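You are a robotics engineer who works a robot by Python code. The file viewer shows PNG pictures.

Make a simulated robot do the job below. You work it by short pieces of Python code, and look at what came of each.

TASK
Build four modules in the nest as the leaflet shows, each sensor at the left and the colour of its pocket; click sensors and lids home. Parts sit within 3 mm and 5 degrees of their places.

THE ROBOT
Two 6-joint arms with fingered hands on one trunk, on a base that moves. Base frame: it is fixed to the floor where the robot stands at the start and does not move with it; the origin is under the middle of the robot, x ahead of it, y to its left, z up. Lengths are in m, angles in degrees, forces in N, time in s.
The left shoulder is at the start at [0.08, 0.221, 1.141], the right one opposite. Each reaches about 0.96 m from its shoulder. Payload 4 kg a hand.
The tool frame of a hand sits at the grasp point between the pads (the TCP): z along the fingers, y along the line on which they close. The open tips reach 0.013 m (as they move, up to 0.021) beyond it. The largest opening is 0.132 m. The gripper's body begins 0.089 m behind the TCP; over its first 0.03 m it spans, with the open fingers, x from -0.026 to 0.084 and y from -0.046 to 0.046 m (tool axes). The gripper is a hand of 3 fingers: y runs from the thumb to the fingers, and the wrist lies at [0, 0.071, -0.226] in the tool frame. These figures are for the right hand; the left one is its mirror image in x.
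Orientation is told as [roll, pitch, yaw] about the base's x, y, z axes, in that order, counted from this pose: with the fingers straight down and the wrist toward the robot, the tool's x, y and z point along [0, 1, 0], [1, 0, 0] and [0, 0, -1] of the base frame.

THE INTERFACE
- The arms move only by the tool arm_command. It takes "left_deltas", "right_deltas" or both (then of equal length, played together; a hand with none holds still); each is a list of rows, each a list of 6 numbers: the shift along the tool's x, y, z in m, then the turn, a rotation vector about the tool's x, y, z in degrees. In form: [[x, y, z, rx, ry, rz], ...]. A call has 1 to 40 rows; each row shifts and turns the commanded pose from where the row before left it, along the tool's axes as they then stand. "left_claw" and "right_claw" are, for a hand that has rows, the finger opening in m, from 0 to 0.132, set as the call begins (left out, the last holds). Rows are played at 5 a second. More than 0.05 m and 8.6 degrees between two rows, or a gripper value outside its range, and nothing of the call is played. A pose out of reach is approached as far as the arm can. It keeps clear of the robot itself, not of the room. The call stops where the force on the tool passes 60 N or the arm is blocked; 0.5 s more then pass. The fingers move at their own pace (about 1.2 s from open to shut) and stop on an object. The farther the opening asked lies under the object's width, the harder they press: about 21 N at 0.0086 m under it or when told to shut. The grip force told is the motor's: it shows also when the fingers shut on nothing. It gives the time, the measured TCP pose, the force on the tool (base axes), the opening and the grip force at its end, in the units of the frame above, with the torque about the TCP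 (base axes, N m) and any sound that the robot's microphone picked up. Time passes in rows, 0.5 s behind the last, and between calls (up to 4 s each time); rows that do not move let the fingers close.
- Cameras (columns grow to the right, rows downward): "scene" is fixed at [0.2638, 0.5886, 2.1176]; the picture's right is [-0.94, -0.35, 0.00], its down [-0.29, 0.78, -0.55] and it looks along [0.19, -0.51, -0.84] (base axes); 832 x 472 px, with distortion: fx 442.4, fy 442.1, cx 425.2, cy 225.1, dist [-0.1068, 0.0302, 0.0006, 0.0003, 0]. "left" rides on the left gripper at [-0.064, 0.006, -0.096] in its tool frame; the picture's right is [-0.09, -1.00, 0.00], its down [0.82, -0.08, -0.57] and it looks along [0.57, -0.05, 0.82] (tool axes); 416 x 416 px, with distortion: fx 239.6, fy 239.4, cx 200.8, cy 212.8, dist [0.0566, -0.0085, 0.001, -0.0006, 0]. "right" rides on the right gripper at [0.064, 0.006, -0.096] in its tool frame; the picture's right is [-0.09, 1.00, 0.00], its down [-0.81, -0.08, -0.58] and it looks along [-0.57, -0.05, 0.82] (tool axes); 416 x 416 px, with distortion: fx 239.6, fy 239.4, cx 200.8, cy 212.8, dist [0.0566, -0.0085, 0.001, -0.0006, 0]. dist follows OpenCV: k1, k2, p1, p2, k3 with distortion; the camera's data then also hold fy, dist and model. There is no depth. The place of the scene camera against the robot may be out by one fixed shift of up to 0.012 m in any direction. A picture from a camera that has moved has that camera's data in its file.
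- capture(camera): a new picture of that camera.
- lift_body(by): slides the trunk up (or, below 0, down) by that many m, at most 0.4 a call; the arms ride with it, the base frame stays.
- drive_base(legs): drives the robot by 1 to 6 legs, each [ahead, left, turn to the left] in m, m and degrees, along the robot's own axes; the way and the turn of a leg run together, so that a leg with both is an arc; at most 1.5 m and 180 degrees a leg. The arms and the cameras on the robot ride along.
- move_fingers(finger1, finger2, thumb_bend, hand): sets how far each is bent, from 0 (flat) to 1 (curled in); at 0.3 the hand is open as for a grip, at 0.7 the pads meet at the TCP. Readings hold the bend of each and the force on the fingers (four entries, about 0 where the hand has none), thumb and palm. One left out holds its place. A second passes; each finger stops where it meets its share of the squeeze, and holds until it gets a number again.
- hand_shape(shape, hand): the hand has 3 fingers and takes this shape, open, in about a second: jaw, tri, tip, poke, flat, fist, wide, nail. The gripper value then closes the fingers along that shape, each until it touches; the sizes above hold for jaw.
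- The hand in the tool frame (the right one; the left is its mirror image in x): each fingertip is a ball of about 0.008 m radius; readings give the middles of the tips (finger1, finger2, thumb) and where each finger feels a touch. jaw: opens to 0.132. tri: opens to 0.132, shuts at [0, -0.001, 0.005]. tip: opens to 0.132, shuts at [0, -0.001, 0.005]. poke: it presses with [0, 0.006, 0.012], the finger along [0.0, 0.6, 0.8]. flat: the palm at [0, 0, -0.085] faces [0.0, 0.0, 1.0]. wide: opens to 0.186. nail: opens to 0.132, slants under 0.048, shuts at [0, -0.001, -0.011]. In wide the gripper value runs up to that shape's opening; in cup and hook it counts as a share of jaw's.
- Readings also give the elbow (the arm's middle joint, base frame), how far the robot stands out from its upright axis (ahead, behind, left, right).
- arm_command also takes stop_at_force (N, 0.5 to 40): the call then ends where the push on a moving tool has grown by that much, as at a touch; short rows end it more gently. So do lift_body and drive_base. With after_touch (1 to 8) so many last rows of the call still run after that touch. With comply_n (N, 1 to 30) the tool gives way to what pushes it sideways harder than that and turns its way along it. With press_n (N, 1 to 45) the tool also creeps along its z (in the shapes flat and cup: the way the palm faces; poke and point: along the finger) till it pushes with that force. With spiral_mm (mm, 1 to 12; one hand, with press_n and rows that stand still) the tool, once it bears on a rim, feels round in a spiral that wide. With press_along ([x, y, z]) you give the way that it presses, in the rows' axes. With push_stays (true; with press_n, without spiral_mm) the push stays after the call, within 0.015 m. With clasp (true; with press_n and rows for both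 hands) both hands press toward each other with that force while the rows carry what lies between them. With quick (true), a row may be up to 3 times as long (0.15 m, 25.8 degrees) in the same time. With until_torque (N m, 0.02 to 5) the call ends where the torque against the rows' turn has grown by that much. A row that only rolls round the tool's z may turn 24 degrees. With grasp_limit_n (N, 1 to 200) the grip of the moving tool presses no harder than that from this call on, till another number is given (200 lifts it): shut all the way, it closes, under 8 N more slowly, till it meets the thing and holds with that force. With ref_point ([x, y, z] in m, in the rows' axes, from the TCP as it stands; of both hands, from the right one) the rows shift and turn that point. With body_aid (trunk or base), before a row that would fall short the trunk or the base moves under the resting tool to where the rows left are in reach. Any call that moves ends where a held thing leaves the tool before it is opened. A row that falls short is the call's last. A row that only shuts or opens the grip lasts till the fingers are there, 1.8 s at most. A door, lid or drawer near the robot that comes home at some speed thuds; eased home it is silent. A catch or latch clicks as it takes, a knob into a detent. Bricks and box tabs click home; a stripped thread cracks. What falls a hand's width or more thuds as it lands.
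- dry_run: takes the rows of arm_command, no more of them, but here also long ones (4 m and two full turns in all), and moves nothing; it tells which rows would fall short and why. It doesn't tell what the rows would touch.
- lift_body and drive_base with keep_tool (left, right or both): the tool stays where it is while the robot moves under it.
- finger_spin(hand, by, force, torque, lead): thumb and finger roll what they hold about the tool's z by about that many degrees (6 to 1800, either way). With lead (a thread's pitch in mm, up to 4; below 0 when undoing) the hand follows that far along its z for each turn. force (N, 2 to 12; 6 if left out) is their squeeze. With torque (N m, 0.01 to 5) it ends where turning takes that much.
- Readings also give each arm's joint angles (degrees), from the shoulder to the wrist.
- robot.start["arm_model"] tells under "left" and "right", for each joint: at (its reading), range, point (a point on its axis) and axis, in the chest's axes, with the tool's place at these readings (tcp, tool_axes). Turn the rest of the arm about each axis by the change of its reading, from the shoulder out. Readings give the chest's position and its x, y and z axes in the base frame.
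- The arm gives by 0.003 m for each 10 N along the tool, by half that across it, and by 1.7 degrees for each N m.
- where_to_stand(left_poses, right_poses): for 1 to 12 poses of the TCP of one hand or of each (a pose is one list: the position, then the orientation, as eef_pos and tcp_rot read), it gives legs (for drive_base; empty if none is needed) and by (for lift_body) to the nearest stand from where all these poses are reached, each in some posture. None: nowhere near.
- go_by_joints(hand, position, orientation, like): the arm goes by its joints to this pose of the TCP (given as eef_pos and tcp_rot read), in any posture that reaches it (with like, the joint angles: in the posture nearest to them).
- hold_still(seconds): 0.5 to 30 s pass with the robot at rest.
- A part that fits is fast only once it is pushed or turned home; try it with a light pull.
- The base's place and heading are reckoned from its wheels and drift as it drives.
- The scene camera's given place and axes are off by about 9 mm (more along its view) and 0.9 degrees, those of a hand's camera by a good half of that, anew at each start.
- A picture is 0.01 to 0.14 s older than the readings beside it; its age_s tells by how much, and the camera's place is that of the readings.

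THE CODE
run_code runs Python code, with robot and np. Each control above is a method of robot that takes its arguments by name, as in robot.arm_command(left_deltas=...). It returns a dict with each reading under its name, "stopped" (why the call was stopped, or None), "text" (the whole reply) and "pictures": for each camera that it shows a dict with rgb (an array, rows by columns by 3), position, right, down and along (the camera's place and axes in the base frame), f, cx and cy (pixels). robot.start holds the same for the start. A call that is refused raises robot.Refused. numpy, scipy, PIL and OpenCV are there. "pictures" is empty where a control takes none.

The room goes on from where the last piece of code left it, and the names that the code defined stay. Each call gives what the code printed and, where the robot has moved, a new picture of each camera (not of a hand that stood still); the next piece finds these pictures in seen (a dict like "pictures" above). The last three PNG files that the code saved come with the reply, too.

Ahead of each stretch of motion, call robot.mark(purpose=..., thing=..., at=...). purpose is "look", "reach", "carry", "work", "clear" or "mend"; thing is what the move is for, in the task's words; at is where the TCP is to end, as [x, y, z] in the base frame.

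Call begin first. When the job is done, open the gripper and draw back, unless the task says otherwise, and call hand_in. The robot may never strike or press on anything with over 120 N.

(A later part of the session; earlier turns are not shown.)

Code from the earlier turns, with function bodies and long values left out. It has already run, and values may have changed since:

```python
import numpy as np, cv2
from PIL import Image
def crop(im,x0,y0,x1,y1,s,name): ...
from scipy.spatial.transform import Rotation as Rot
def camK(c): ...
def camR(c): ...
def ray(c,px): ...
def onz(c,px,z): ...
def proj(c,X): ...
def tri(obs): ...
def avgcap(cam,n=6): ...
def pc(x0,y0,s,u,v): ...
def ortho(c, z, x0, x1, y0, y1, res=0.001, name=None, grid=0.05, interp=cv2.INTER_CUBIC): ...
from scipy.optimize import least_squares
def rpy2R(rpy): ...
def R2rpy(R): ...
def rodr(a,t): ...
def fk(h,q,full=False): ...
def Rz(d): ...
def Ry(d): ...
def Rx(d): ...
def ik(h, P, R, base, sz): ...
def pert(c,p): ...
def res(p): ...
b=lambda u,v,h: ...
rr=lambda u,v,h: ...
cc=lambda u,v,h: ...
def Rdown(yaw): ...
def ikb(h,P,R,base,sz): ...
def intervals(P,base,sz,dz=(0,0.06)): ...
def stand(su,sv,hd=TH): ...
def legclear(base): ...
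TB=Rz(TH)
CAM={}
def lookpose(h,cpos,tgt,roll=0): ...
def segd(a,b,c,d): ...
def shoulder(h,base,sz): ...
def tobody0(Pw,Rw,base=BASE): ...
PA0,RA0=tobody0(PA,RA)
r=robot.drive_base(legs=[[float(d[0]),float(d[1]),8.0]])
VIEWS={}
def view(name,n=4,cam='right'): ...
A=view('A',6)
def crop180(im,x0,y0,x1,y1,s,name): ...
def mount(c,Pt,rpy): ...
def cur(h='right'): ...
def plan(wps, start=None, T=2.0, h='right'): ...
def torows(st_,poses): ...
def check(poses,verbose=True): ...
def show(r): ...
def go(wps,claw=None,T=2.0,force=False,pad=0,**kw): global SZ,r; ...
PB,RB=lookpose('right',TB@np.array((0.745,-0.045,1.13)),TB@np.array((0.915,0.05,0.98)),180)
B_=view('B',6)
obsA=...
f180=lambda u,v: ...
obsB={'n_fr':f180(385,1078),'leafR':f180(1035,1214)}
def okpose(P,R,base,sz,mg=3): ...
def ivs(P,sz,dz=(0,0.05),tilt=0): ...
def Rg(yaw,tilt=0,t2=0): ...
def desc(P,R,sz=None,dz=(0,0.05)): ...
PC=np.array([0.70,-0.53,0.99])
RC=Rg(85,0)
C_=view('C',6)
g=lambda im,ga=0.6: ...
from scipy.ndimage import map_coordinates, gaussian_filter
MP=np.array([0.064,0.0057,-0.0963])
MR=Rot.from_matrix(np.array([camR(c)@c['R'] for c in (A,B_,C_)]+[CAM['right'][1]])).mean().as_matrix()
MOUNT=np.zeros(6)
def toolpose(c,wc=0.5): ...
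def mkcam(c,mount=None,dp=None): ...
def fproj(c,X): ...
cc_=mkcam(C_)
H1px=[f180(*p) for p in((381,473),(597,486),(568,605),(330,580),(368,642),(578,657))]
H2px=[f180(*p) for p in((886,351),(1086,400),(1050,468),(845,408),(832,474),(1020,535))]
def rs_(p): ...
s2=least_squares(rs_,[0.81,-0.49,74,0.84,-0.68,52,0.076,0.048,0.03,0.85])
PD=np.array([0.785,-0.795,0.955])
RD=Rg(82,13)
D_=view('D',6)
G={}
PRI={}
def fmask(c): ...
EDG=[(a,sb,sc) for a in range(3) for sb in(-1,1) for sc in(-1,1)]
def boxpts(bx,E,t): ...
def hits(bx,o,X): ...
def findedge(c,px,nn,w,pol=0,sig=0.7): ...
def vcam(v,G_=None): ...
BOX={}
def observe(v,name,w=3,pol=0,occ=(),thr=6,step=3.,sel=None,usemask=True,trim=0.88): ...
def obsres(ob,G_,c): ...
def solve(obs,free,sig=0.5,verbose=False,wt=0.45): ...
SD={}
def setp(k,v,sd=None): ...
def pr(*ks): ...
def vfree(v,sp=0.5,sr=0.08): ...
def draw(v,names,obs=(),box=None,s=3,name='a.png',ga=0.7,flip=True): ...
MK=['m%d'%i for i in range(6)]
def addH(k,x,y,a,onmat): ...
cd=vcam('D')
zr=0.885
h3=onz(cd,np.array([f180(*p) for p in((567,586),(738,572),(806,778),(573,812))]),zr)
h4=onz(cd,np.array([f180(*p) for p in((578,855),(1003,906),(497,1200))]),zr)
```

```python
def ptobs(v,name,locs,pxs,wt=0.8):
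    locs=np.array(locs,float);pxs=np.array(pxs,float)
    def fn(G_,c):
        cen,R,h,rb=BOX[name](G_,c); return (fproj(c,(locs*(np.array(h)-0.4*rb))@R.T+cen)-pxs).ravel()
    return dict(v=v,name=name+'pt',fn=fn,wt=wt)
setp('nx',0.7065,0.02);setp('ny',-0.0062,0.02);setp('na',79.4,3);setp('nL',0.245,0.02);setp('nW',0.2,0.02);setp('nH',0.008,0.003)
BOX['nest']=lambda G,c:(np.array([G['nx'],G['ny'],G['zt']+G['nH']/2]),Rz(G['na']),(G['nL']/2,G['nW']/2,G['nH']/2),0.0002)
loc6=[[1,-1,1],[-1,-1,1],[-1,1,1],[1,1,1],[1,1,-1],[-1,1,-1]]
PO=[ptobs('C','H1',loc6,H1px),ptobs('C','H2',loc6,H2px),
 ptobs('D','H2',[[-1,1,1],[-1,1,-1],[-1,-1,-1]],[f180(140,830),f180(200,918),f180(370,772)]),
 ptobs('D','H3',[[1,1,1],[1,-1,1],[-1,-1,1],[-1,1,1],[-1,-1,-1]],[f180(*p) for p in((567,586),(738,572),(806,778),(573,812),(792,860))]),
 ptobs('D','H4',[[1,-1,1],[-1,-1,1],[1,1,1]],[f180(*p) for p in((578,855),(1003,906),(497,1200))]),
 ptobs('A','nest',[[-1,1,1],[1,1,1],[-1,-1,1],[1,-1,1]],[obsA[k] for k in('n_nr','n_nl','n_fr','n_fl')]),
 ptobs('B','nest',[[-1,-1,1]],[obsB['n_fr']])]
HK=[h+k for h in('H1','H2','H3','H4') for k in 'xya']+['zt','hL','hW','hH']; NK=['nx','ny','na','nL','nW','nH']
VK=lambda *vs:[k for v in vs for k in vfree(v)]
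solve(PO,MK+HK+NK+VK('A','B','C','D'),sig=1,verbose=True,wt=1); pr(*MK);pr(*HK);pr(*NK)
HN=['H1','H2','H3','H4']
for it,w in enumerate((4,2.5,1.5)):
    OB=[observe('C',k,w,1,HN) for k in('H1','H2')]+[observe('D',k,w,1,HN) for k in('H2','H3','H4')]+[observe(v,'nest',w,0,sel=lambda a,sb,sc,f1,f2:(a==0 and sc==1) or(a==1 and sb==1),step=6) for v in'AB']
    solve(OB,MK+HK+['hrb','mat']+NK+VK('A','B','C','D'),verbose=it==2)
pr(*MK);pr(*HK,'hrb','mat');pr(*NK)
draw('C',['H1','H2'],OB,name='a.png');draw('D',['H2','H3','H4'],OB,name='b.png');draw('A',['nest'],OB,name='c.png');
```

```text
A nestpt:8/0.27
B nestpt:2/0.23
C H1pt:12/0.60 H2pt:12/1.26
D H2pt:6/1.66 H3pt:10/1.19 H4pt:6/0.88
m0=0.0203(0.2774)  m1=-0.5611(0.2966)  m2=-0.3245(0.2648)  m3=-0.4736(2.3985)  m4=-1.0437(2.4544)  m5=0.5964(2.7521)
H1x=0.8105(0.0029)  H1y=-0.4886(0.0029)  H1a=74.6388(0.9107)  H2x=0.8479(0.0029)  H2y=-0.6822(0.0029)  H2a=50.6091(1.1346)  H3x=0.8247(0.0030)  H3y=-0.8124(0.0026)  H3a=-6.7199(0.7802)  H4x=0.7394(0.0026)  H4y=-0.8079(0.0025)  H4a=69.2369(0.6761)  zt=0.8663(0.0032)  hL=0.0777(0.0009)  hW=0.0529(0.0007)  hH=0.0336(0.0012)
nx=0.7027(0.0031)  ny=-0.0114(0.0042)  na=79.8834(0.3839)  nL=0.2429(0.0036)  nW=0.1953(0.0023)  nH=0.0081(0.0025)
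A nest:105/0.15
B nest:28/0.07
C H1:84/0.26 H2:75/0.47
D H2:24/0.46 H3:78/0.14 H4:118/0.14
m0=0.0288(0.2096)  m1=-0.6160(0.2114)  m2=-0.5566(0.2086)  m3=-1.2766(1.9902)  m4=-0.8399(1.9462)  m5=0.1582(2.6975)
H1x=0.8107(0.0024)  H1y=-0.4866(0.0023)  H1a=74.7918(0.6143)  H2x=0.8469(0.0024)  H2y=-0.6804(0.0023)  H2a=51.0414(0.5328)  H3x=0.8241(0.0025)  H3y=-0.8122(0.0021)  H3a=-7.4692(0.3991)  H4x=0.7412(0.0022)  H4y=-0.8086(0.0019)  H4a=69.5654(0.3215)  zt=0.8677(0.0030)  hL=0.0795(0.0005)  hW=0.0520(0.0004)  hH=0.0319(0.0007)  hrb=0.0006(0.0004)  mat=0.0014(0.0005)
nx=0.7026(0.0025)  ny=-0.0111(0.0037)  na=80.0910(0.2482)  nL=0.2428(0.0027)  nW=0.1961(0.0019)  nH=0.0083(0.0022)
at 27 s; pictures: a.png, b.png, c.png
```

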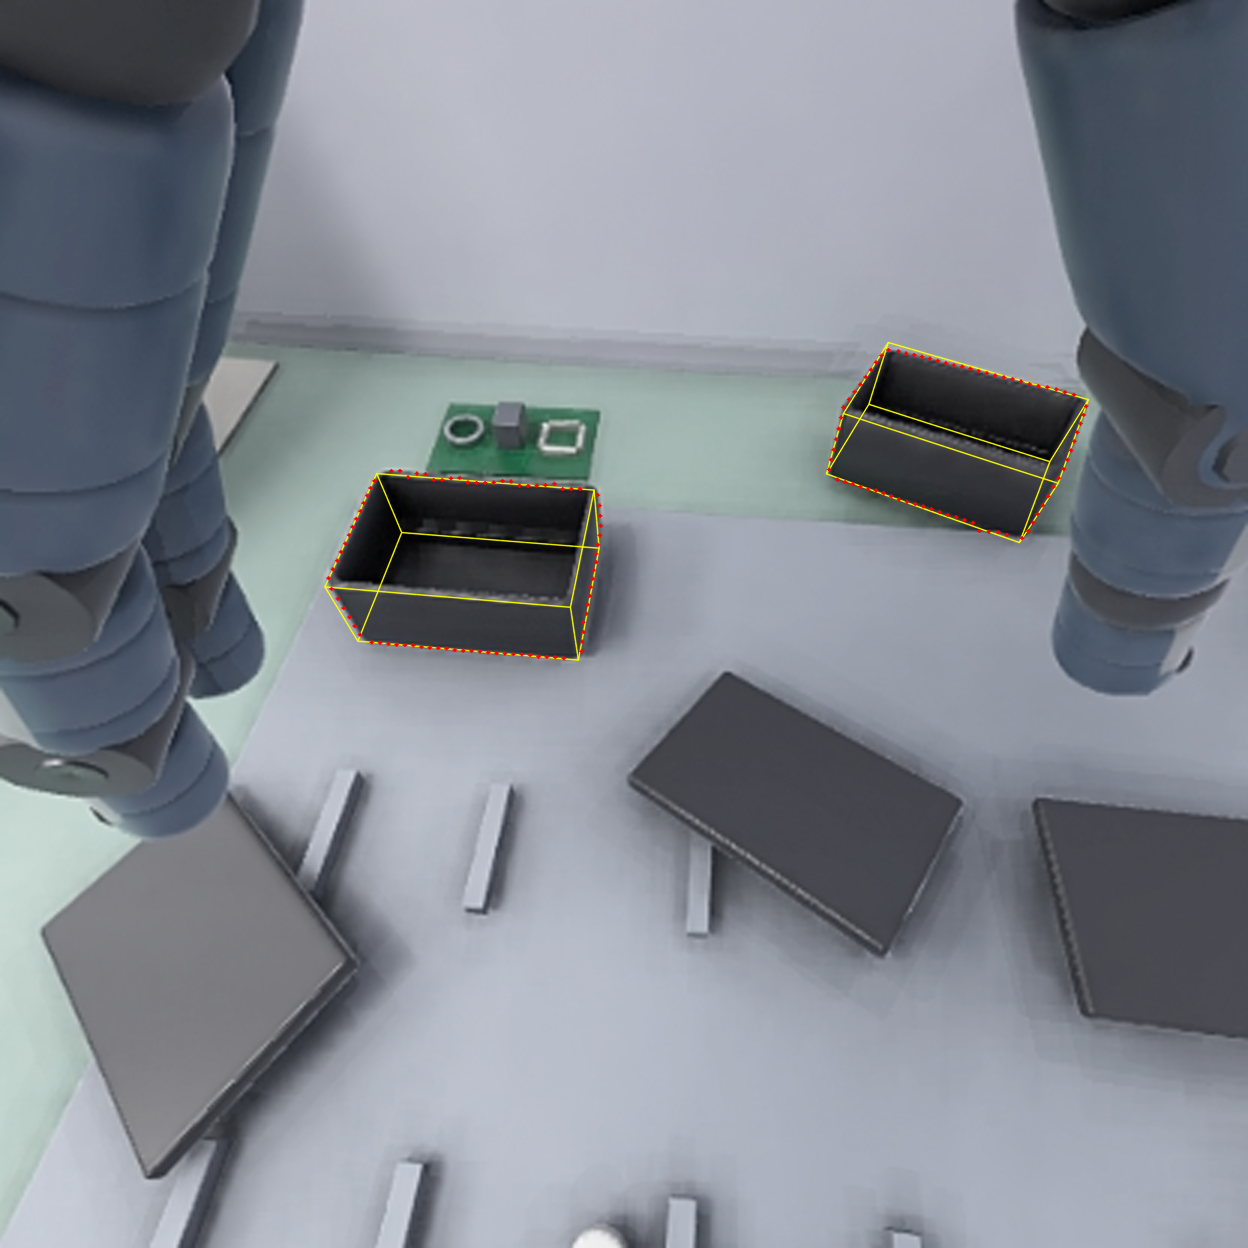

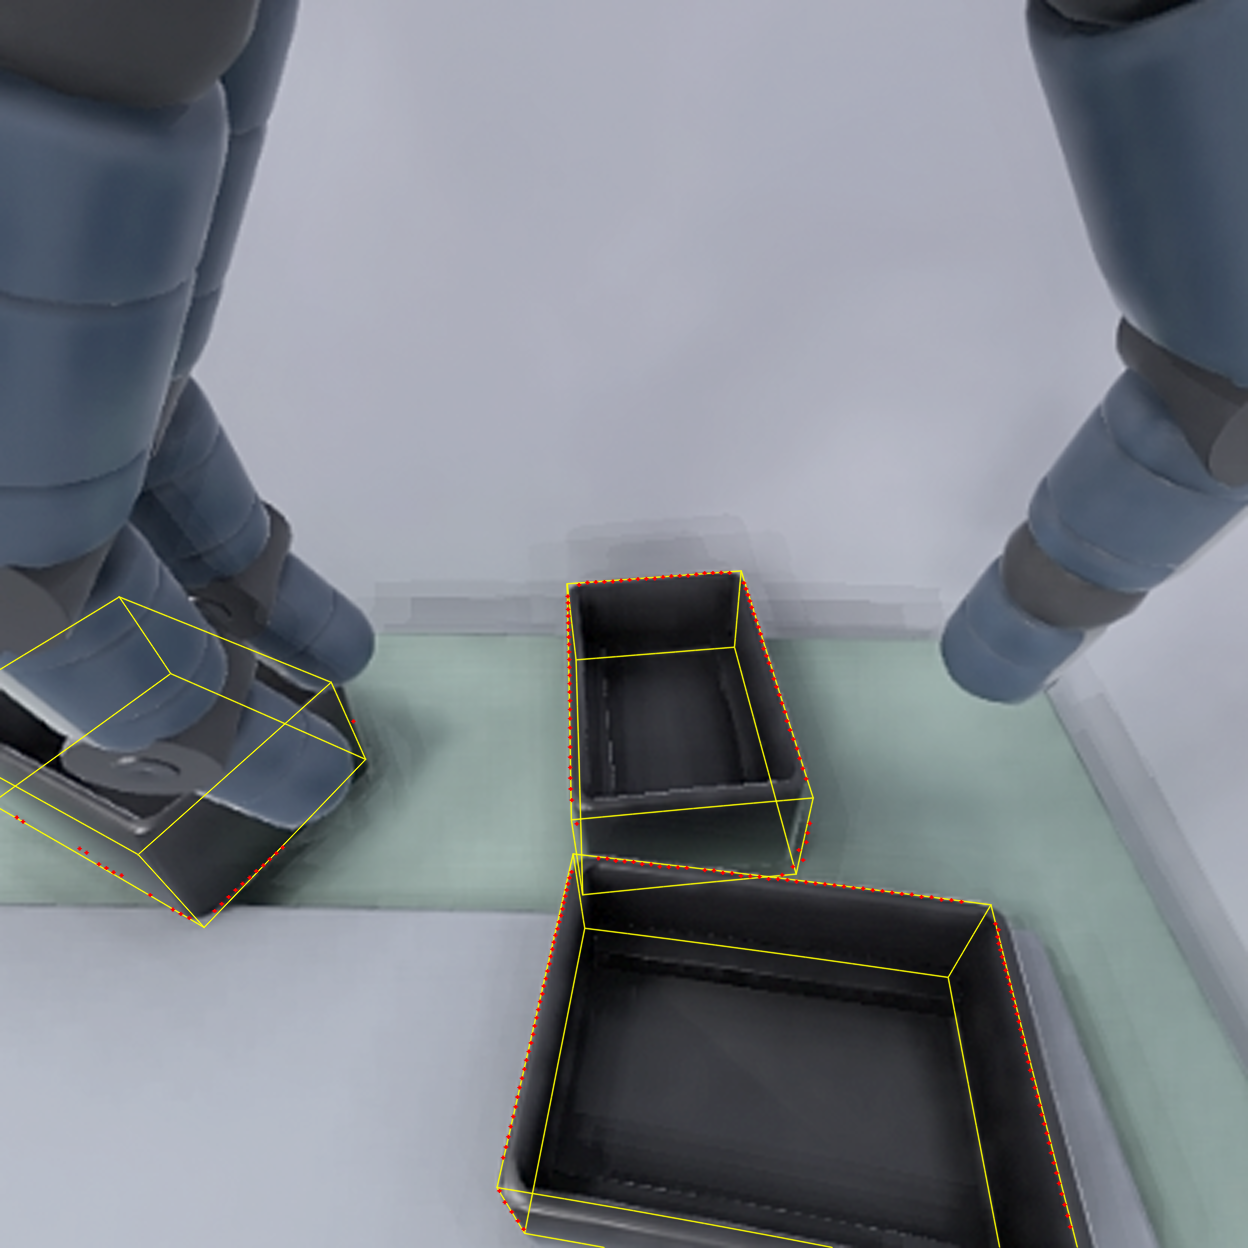

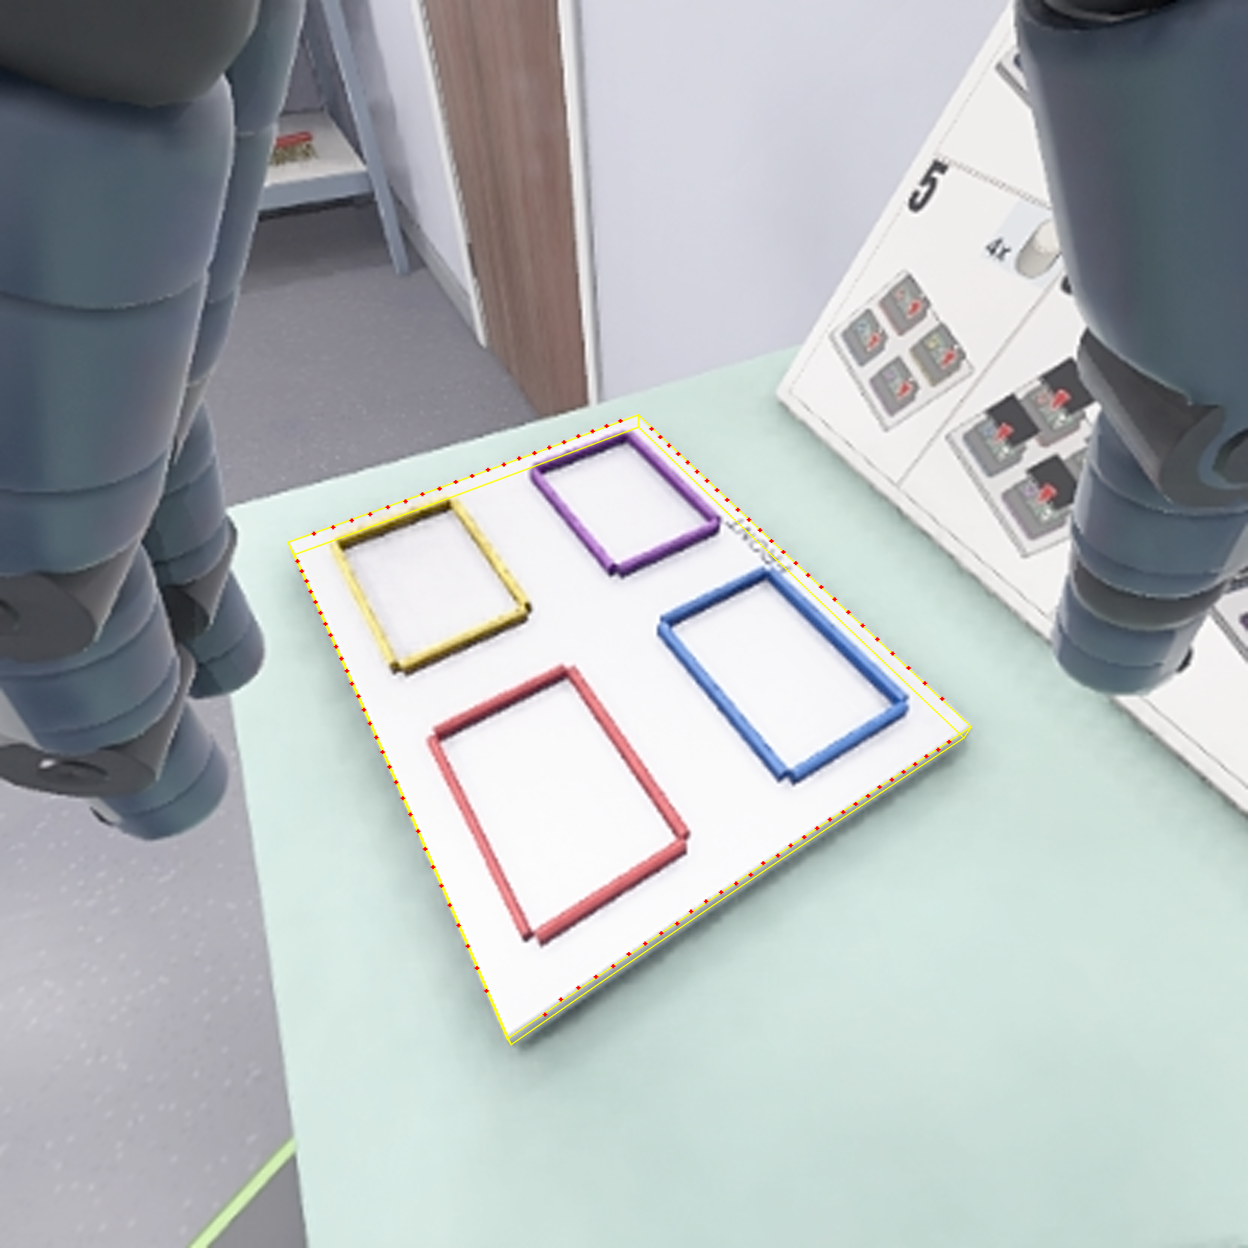

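```python
setp('mat',0.003,0.002); PRI['zt']=(0.865,0.01); setp('hrb',0.0015,0.0008)
silh=lambda a,sb,sc,f1,f2:(f1!=f2) and a!=2
topsel=lambda a,sb,sc,f1,f2:(a==0 and sc==1) or(a==1 and sb==1)
for it,w in enumerate((4,2.5,1.5)):
    OB=[observe('C',k,w,1,HN,sel=silh,trim=.8) for k in('H1','H2')]+[observe('D',k,w,1,HN,sel=silh,trim=.8) for k in('H2','H3','H4')]+[observe(v,'nest',w,0,sel=topsel,step=6) for v in'AB']
    solve(OB,MK+HK+['hrb','mat']+NK+VK('A','B','C','D'),verbose=it==2)
pr(*MK);pr(*HK,'hrb','mat');pr(*NK)
def drawtips(im,v,tips,s=3,rad=0.008,box=(0,0,416,416)):
    c=vcam(v); im=np.ascontiguousarray(im[::-1,::-1])
    for t in tips:
        X=c['Pt']+c['Rt']@np.array(t); d=X-c['position']; d/=np.linalg.norm(d); a=np.cross(d,[0,0,1.]);a/=np.linalg.norm(a);b=np.cross(d,a)
        th=np.linspace(0,2*np.pi,40)[:,None]; p=fproj(c,X+rad*(np.cos(th)*a+np.sin(th)*b))
        cv2.polylines(im,[np.round(((p-box[:2]+.5)*s-.5)*16).astype(np.int32)],False,(0,255,0),1,cv2.LINE_AA,4)
    return im[::-1,::-1]
Image.fromarray(drawtips(draw('C',['H1','H2'],OB,name=None),'C',[[0.0121, 0.0742, 0.0054], [-0.0119, 0.074, 0.0048], [0.0003, -0.0747, 0.0035]])).save('a.png')
Image.fromarray(drawtips(draw('D',['H2','H3','H4'],OB,name=None),'D',r['right_fingertips'])).save('b.png')
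```

```text
A nest:105/0.15
B nest:28/0.07
C H1:71/0.14 H2:61/0.40
D H2:22/0.35 H3:69/0.08 H4:114/0.10
m0=-0.0332(0.2238)  m1=-0.5112(0.2319)  m2=-0.5440(0.2187)  m3=-1.8448(2.0275)  m4=-0.9931(1.9511)  m5=-1.0868(2.7025)
H1x=0.8101(0.0025)  H1y=-0.4864(0.0023)  H1a=74.9960(0.6659)  H2x=0.8466(0.0024)  H2y=-0.6803(0.0023)  H2a=51.0771(0.5626)  H3x=0.8244(0.0027)  H3y=-0.8123(0.0021)  H3a=-7.5674(0.4486)  H4x=0.7412(0.0022)  H4y=-0.8087(0.0020)  H4a=69.5752(0.3462)  zt=0.8685(0.0030)  hL=0.0797(0.0007)  hW=0.0521(0.0005)  hH=0.0324(0.0011)  hrb=0.0015(0.0008)  mat=0.0021(0.0010)
nx=0.7024(0.0026)  ny=-0.0111(0.0038)  na=80.0908(0.2571)  nL=0.2425(0.0028)  nW=0.1959(0.0019)  nH=0.0086(0.0022)
at 27 s; pictures: a.png, b.png
```

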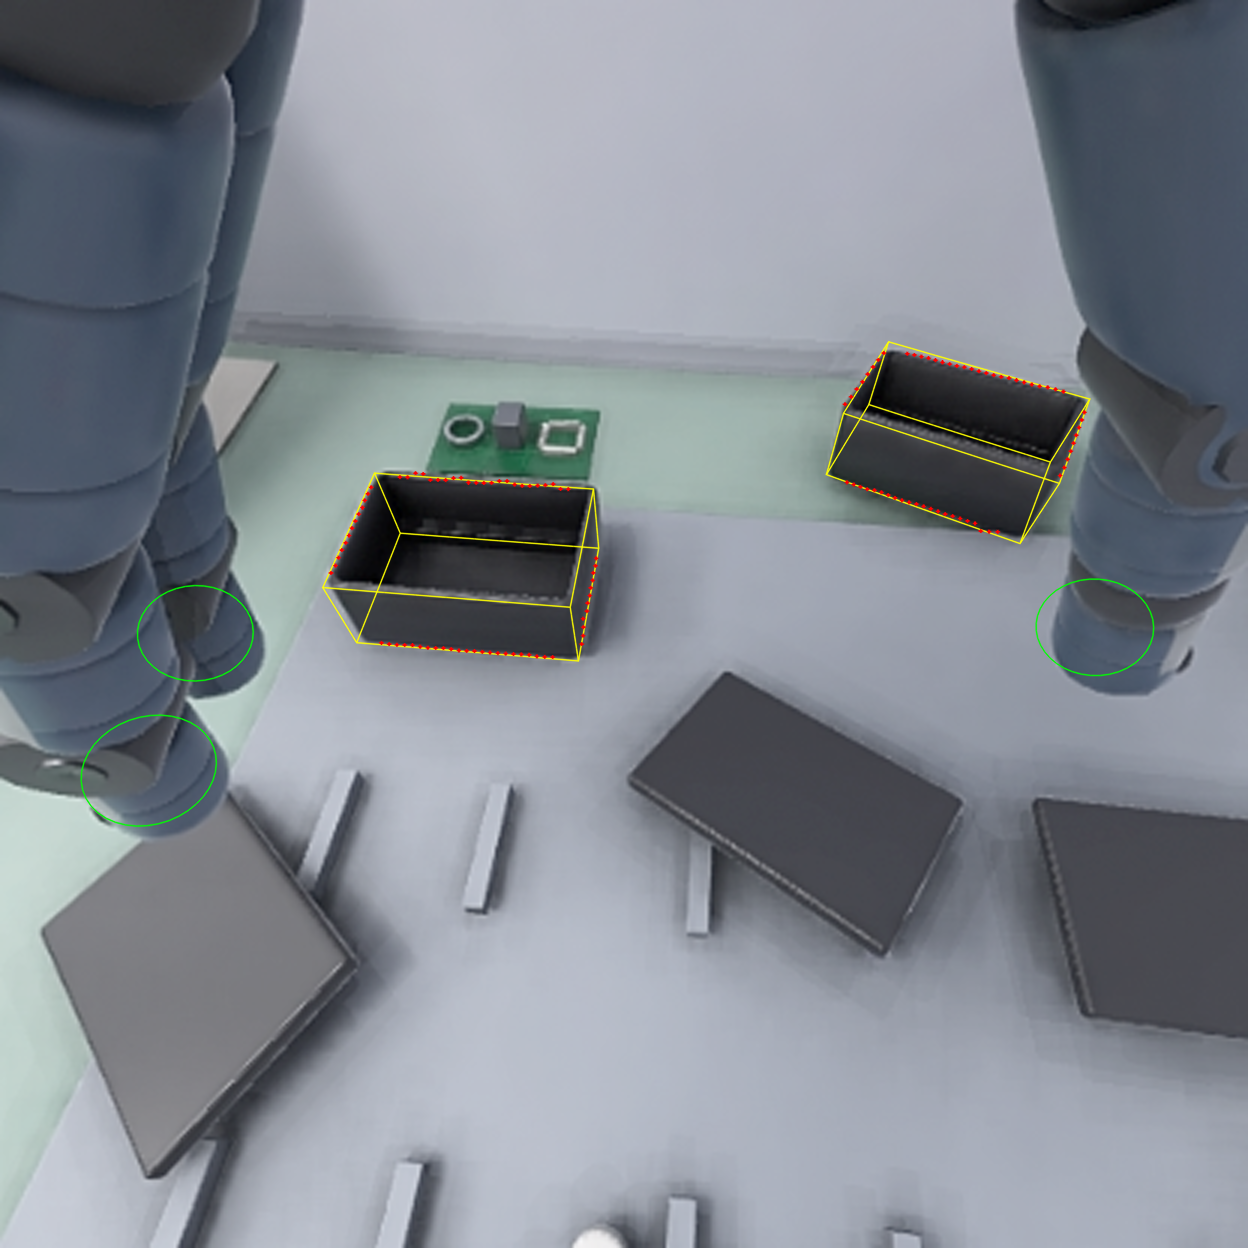

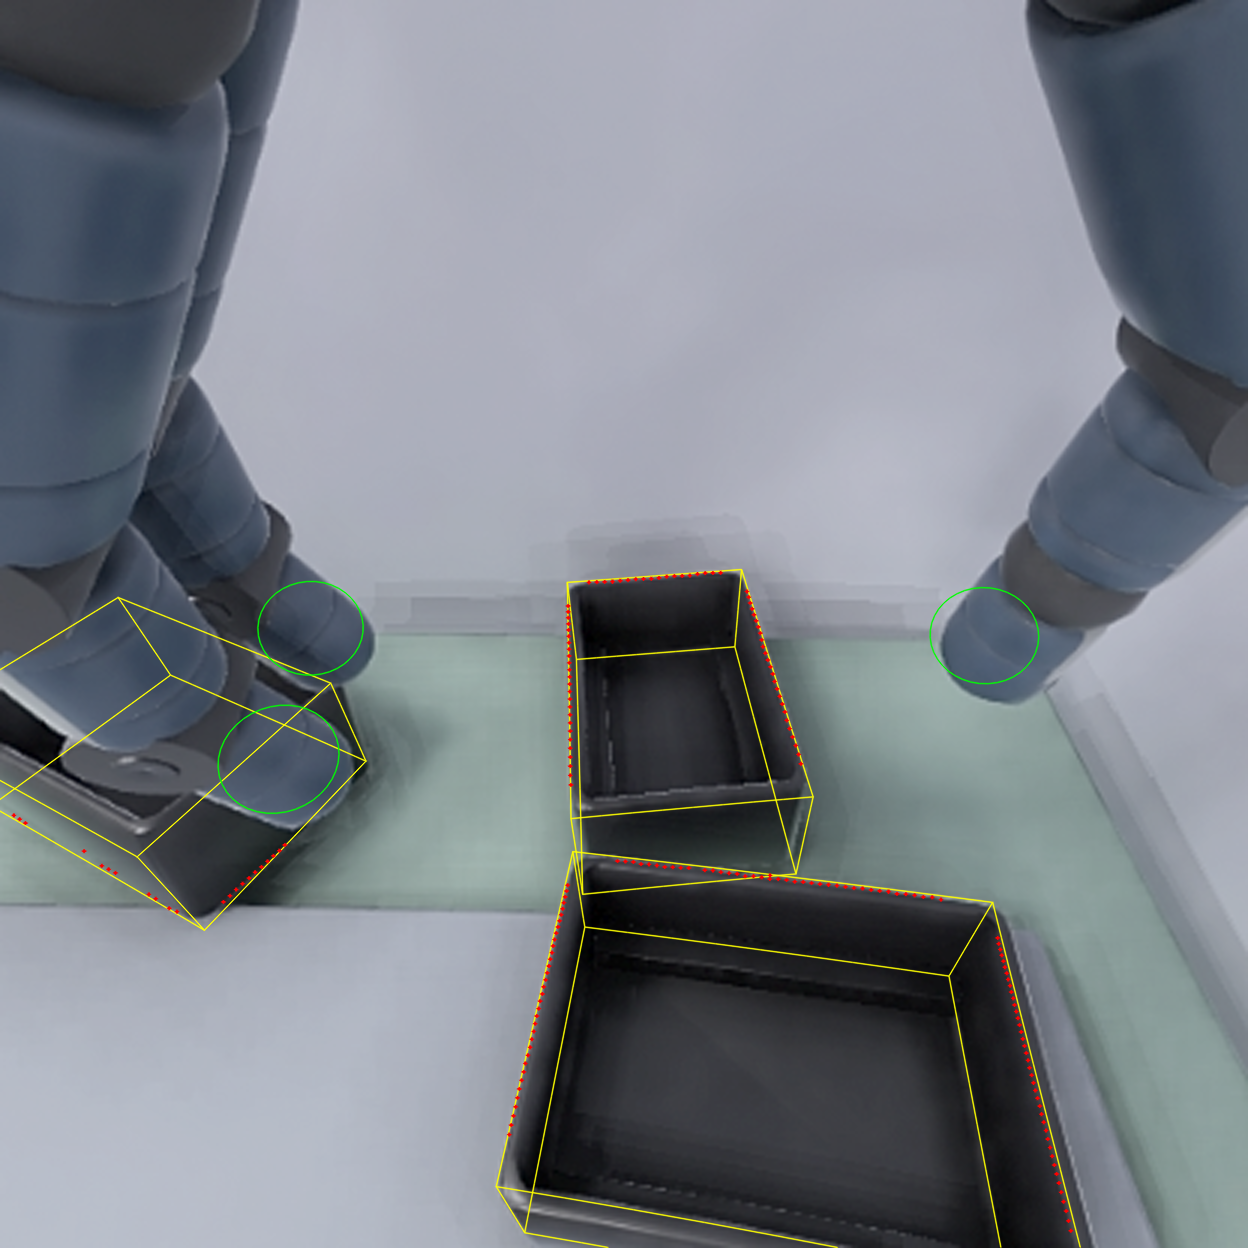

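```python
VIEWS['C']['tips']=VIEWS['A']['tips']=VIEWS['B']['tips']=[[0.0121, 0.0742, 0.0054], [-0.0119, 0.074, 0.0048], [0.0003, -0.0747, 0.0035]]; VIEWS['D']['tips']=r['right_fingertips']
setp('tr',0.008,0.0005); setp('tz',0,0.001)
def tipobs(v,i,angs,w=3):
    t=np.array(VIEWS[v]['tips'][i]); angs=np.radians(angs)
    def circ(G_,c):
        X=c['Pt']+c['Rt']@(t+[0,0,G_['tz']]); d=X-c['position']; d/=np.linalg.norm(d)
        up=-c['down']; a=up-d*(up@d); a/=np.linalg.norm(a); b=np.cross(d,a)   # angle from image-up, toward image right
        return fproj(c,X+G_['tr']*(np.cos(angs)[:,None]*a+np.sin(angs)[:,None]*b)),fproj(c,X)
    p,cn=circ(G,vcam(v)); nn=p-cn; nn/=np.linalg.norm(nn,axis=1,keepdims=True)
    me,stg=findedge(VIEWS[v],p,nn,w,1)
    return dict(v=v,name='tip%d'%i,me=me,fn=lambda G_,c:((circ(G_,c)[0]-me)*nn).sum(1),wt=0.6)
def alltips(w):
    return [tipobs('C',0,np.arange(-90,20,10),w),tipobs('C',1,np.arange(-90,0,10),w),tipobs('C',2,np.arange(-30,100,10),w),
            tipobs('D',1,np.arange(-130,-10,10),w),tipobs('D',2,np.arange(-10,130,10),w)]
for it,w in enumerate((8,4,2.5,1.5)):
    w2=min(w,3)
    OB=[observe('C',k,w2,1,HN,sel=silh,trim=.8) for k in('H1','H2')]+[observe('D',k,w2,1,HN,sel=silh,trim=.8) for k in('H2','H3','H4')]+[observe(v,'nest',w2,0,sel=topsel,step=6) for v in'AB']+alltips(w)
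    solve(OB,MK+HK+['hrb','mat','tr','tz']+NK+VK('A','B','C','D'),verbose=it==3)
pr(*MK,'tr','tz');pr(*HK,'hrb','mat');pr(*NK)
for v in 'ABCD': print(v,np.round([G[k] for k in vfree(v)],2))
Image.fromarray(drawtips(draw('C',['H1','H2'],OB,name=None),'C',VIEWS['C']['tips'])).save('a.png')
Image.fromarray(drawtips(draw('D',['H2','H3','H4'],OB,name=None),'D',r['right_fingertips'])).save('b.png')
```

```text
A nest:105/0.13
B nest:29/0.09
C H1:71/0.12 H2:61/0.37 tip0:11/0.97 tip1:9/0.81 tip2:13/1.15
D H2:22/0.34 H3:69/0.08 H4:114/0.10 tip1:12/0.21 tip2:14/0.35
m0=-0.1323(0.2207)  m1=-0.5833(0.2208)  m2=-0.6502(0.1688)  m3=-3.8229(0.5534)  m4=0.3472(0.6789)  m5=-2.1407(1.1819)  tr=0.0080(0.0003)  tz=0.0001(0.0009)
H1x=0.8124(0.0013)  H1y=-0.4845(0.0009)  H1a=75.0461(0.6483)  H2x=0.8491(0.0011)  H2y=-0.6784(0.0009)  H2a=51.1774(0.5474)  H3x=0.8275(0.0016)  H3y=-0.8110(0.0007)  H3a=-7.4559(0.4322)  H4x=0.7435(0.0009)  H4y=-0.8074(0.0007)  H4a=69.6739(0.3157)  zt=0.8696(0.0015)  hL=0.0799(0.0006)  hW=0.0524(0.0005)  hH=0.0322(0.0011)  hrb=0.0015(0.0008)  mat=0.0023(0.0011)
nx=0.7031(0.0012)  ny=-0.0067(0.0018)  na=80.1952(0.2086)  nL=0.2448(0.0021)  nW=0.1975(0.0012)  nH=0.0070(0.0017)
A [ 0.01 -0.01  0.01  0.07  0.03  0.06]
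B [-0.    0.   -0.   -0.07 -0.03 -0.03]
C [ 0.   -0.01  0.01  0.12  0.06 -0.05]
D [-0.    0.    0.01 -0.12 -0.07  0.01]
at 27 s; pictures: a.png, b.png
```

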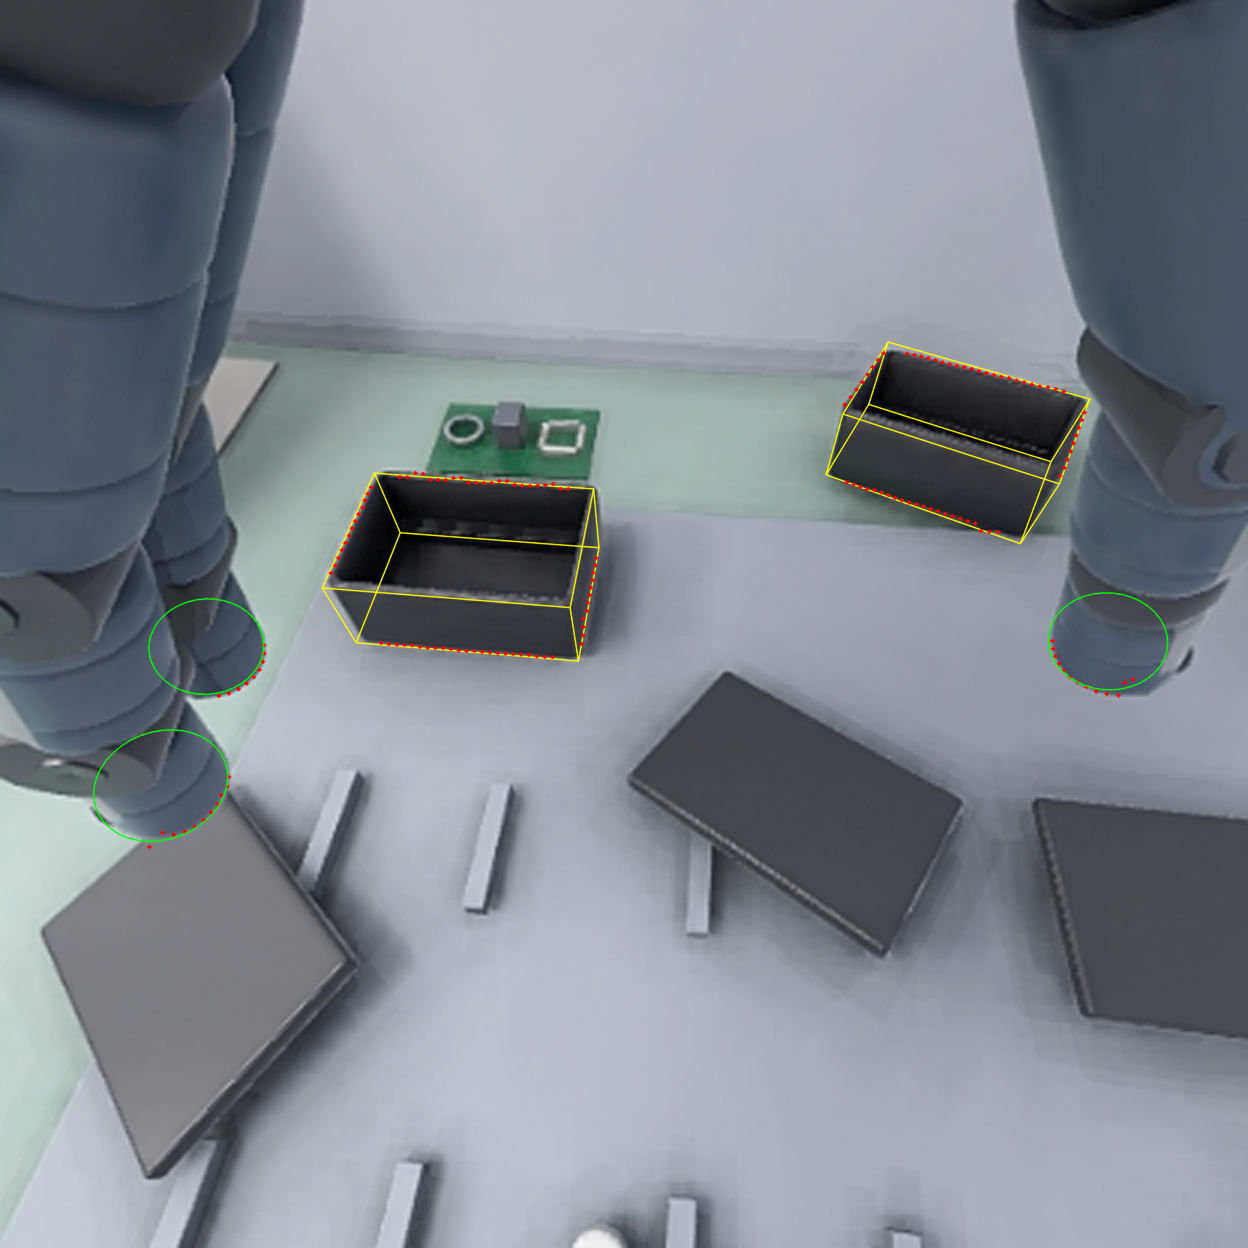

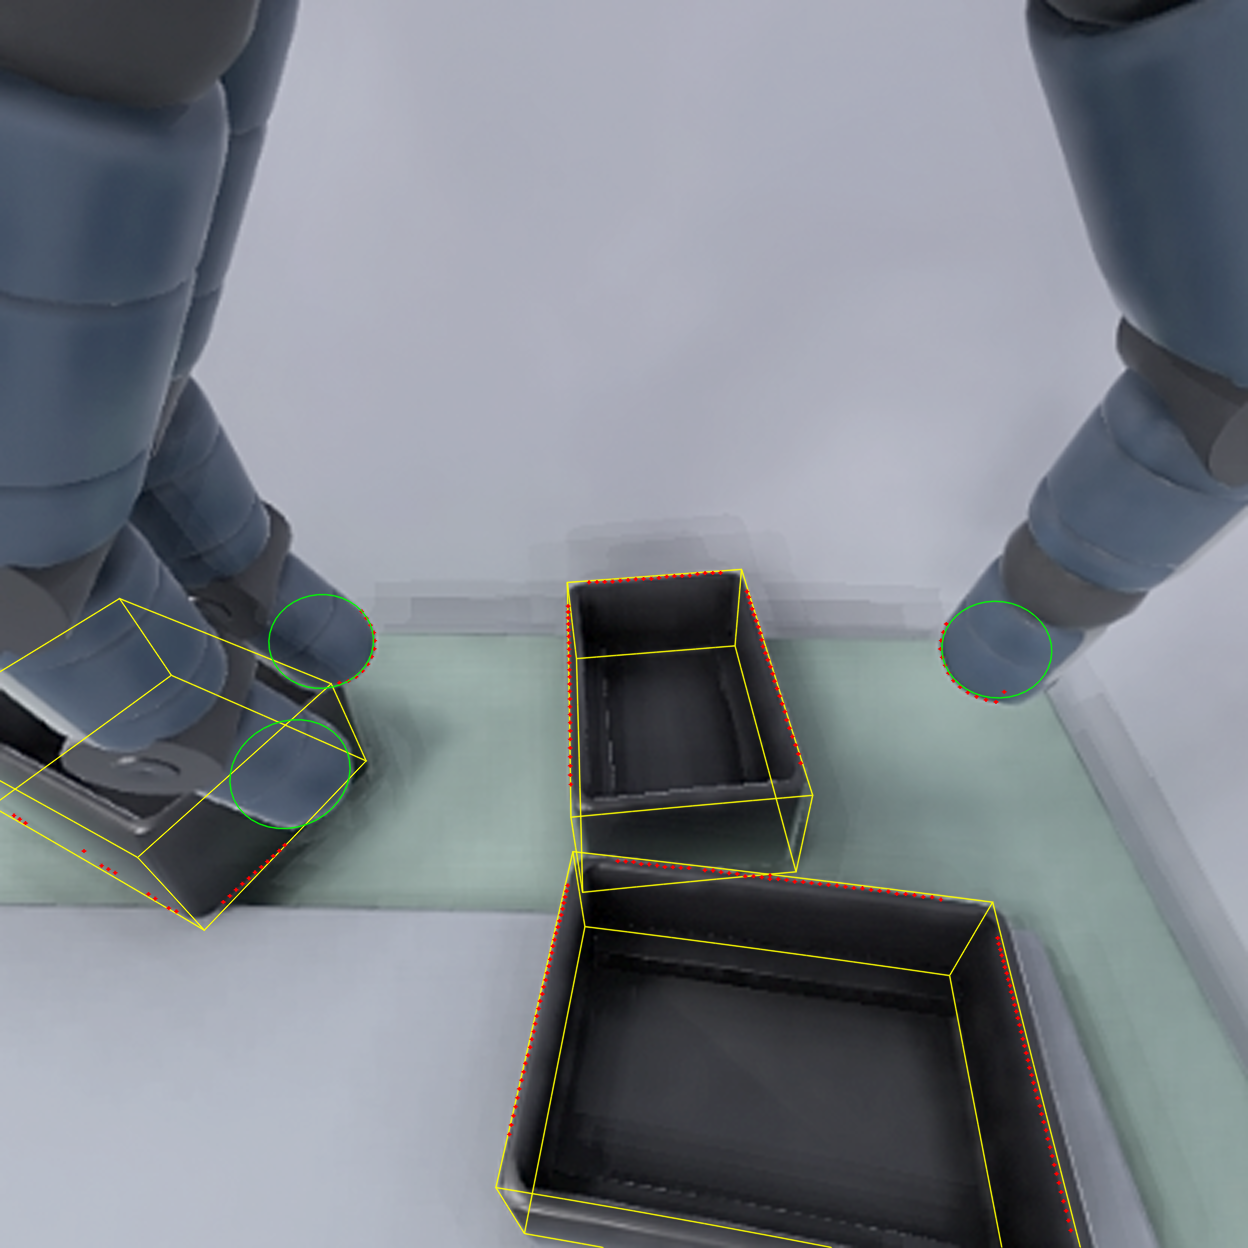

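```python
ZT=0.8696
def view(name,n=4,cam='right'):
    c=avgcap(cam,n); c['P']=np.array(r[cam+'_eef_pos']); c['R']=rpy2R(r[cam+'_tcp_rot']); c['hand']=cam; c['tips']=r[cam+'_fingertips']; VIEWS[name]=c
    if cam=='right': vfree(name)
    return c
def cur(h='right'):
    P_,R_=np.array(r[h+'_eef_pos']),rpy2R(r[h+'_tcp_rot'])
    c=r.get('pictures',{}).get(h)
    if h=='right' and c is not None:
        c=dict(c); c['P']=P_; c['R']=R_; return toolpose(c)
    return P_,R_
def grip(w,**kw):
    global r
    r=robot.arm_command(right_deltas=[[0.]*6],right_claw=float(w),**kw); show(r); print('tips',r['right_fingertips']); return r
def fl(P_): return [round(float(x),4) for x in P_]
Rh=Rg(G['H3a']+90,13); Ph=np.array([G['H3x'],G['H3y'],ZT+0.021])-Rh@[0,0,0.005]
robot.mark(purpose='reach',thing='first housing',at=fl(Ph))
go([(Ph+[-0.004,0,0.04],Rh,0.025),(Ph,Rh,0.02)],claw=0.08)
view('E')
grip(0.0)
view('F');
```

```text
rows 6 joint margin 36.5 max joint step 6.7 wall 0.059 q_end [  54.   30.    0.   50.  -32.  -49. -110.]
t 28.9 stopped None | P [0.8307, -0.8095, 0.8935] rpy [-12.9, 0.2, 82.4] F [-0.7, 0.0, -0.2] M [0.06, 0.0, 0.0] open 0.0799 grip 0.1 ff [0.0, 0.1, 0.1, 0.0, 0.0, 0.0]
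   > right joints allow a turn about the tool's z of: [50.0, -40.0]
t 30.9 stopped None | P [0.8303, -0.8099, 0.8933] rpy [-12.9, 0.2, 82.4] F [-0.5, 0.2, 0.5] M [0.0, 0.04, 0.01] open 0.0498 grip 21.0 ff [10.3, 10.3, 0.0, 0.0, 20.6, 0.0]
   > right joints allow a turn about the tool's z of: [50.0, -40.0]
tips [[0.0123, 0.0323, 0.0047], [-0.0117, 0.0333, 0.005], [-0.0006, -0.0328, 0.0026]]
at 31 s; pictures: scene, right
```

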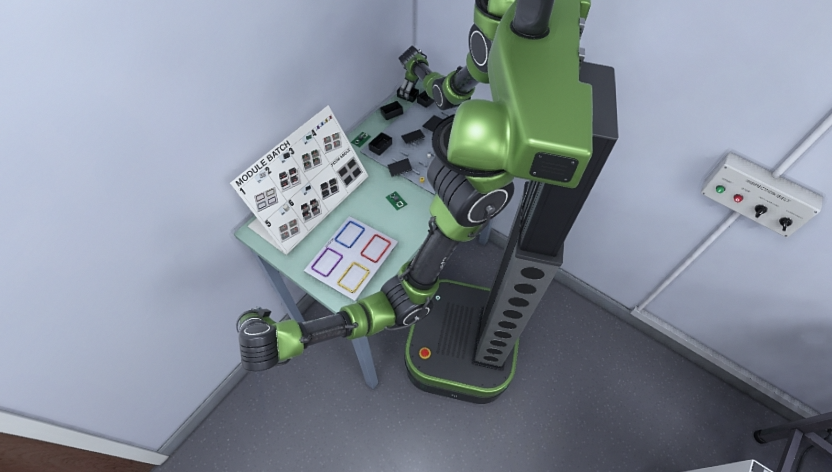

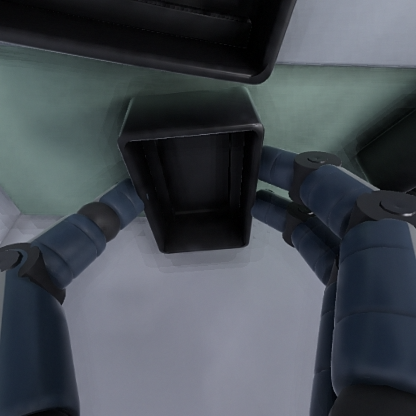

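```python
def compose(Cp,meas,tg):
    dR=meas[1].T@tg[1]; dP=meas[1].T@(tg[0]-meas[0]); return Cp[0]+Cp[1]@dP,Cp[1]@dR
def diffp(a,b): return np.round((a[0]-b[0])*1e3,1),np.round(np.degrees(Rot.from_matrix(a[1]@b[1].T).as_rotvec()),2)
Bz=Rz(7.7); CMD=(Bz@(PA0-[0.0005,-0.003,0])+[0.2927,-0.1304,0],Bz@RA0)
print('A',diffp(toolpose(A),CMD))
for vn,meas,tg in(('B',(A['P'],A['R']),(PB,RB)),('C',(B_['P'],B_['R']),(PC,RC)),('D',(C_['P'],C_['R']),(PD,RD)),('E',toolpose(D_),(Ph,Rh))):
    CMD=compose(CMD,meas,tg); V=VIEWS[vn]; print(vn,'eef-cmd',diffp((V['P'],V['R']),CMD),'cam-cmd',diffp(toolpose(V,1),CMD),'cmd-target',diffp(CMD,tg))
V=VIEWS['F'];print('F','eef-cmd',diffp((V['P'],V['R']),CMD),'cam-cmd',diffp(toolpose(V,1),CMD))
draw('E',HN[1:],name='a.png',ga=0.55);draw('F',HN[1:],name='b.png',ga=0.55);
```

```text
A (array([ 1.8, -2.9,  0.5]), array([-0.2 ,  0.1 ,  0.04]))
B eef-cmd (array([ 1.5, -4.3,  1.7]), array([-0.2 ,  0.07, -0.1 ])) cam-cmd (array([ 0.3, -4.8,  1.3]), array([-0.13,  0.09, -0.03])) cmd-target (array([-2.1,  2.4, -0.2]), array([ 0.18, -0.1 , -0.07]))
C eef-cmd (array([ 2.8, -4.7,  1.7]), array([0.  , 0.06, 0.4 ])) cam-cmd (array([ 2.4, -4.4,  3.1]), array([-0.02,  0.08,  0.33])) cmd-target (array([-0.9,  4.3, -2.9]), array([ 0.2 , -0.07,  0.1 ]))
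D eef-cmd (array([ 2.1, -5.7,  0.4]), array([-0.01, -0.04,  0.2 ])) cam-cmd (array([ 1.6, -5.8,  1.6]), array([ 0.06, -0.04,  0.18])) cmd-target (array([-4.6,  4.2, -1.6]), array([-0.  , -0.06, -0.4 ]))
E eef-cmd (array([ 6.2, -4.2, -1. ]), array([-0.16,  0.08,  0.04])) cam-cmd (array([ 5.6, -5.1, -0.3]), array([-0.18,  0.12, -0.02])) cmd-target (array([-1.9,  5.6, -1. ]), array([-0.02,  0.04, -0.19]))
F eef-cmd (array([ 5.8, -4.6, -1.2]), array([-0.16,  0.08,  0.04])) cam-cmd (array([ 5.1, -5.4, -0.5]), array([-0.18,  0.11, -0.05]))
at 31 s; pictures: a.png, b.png
```

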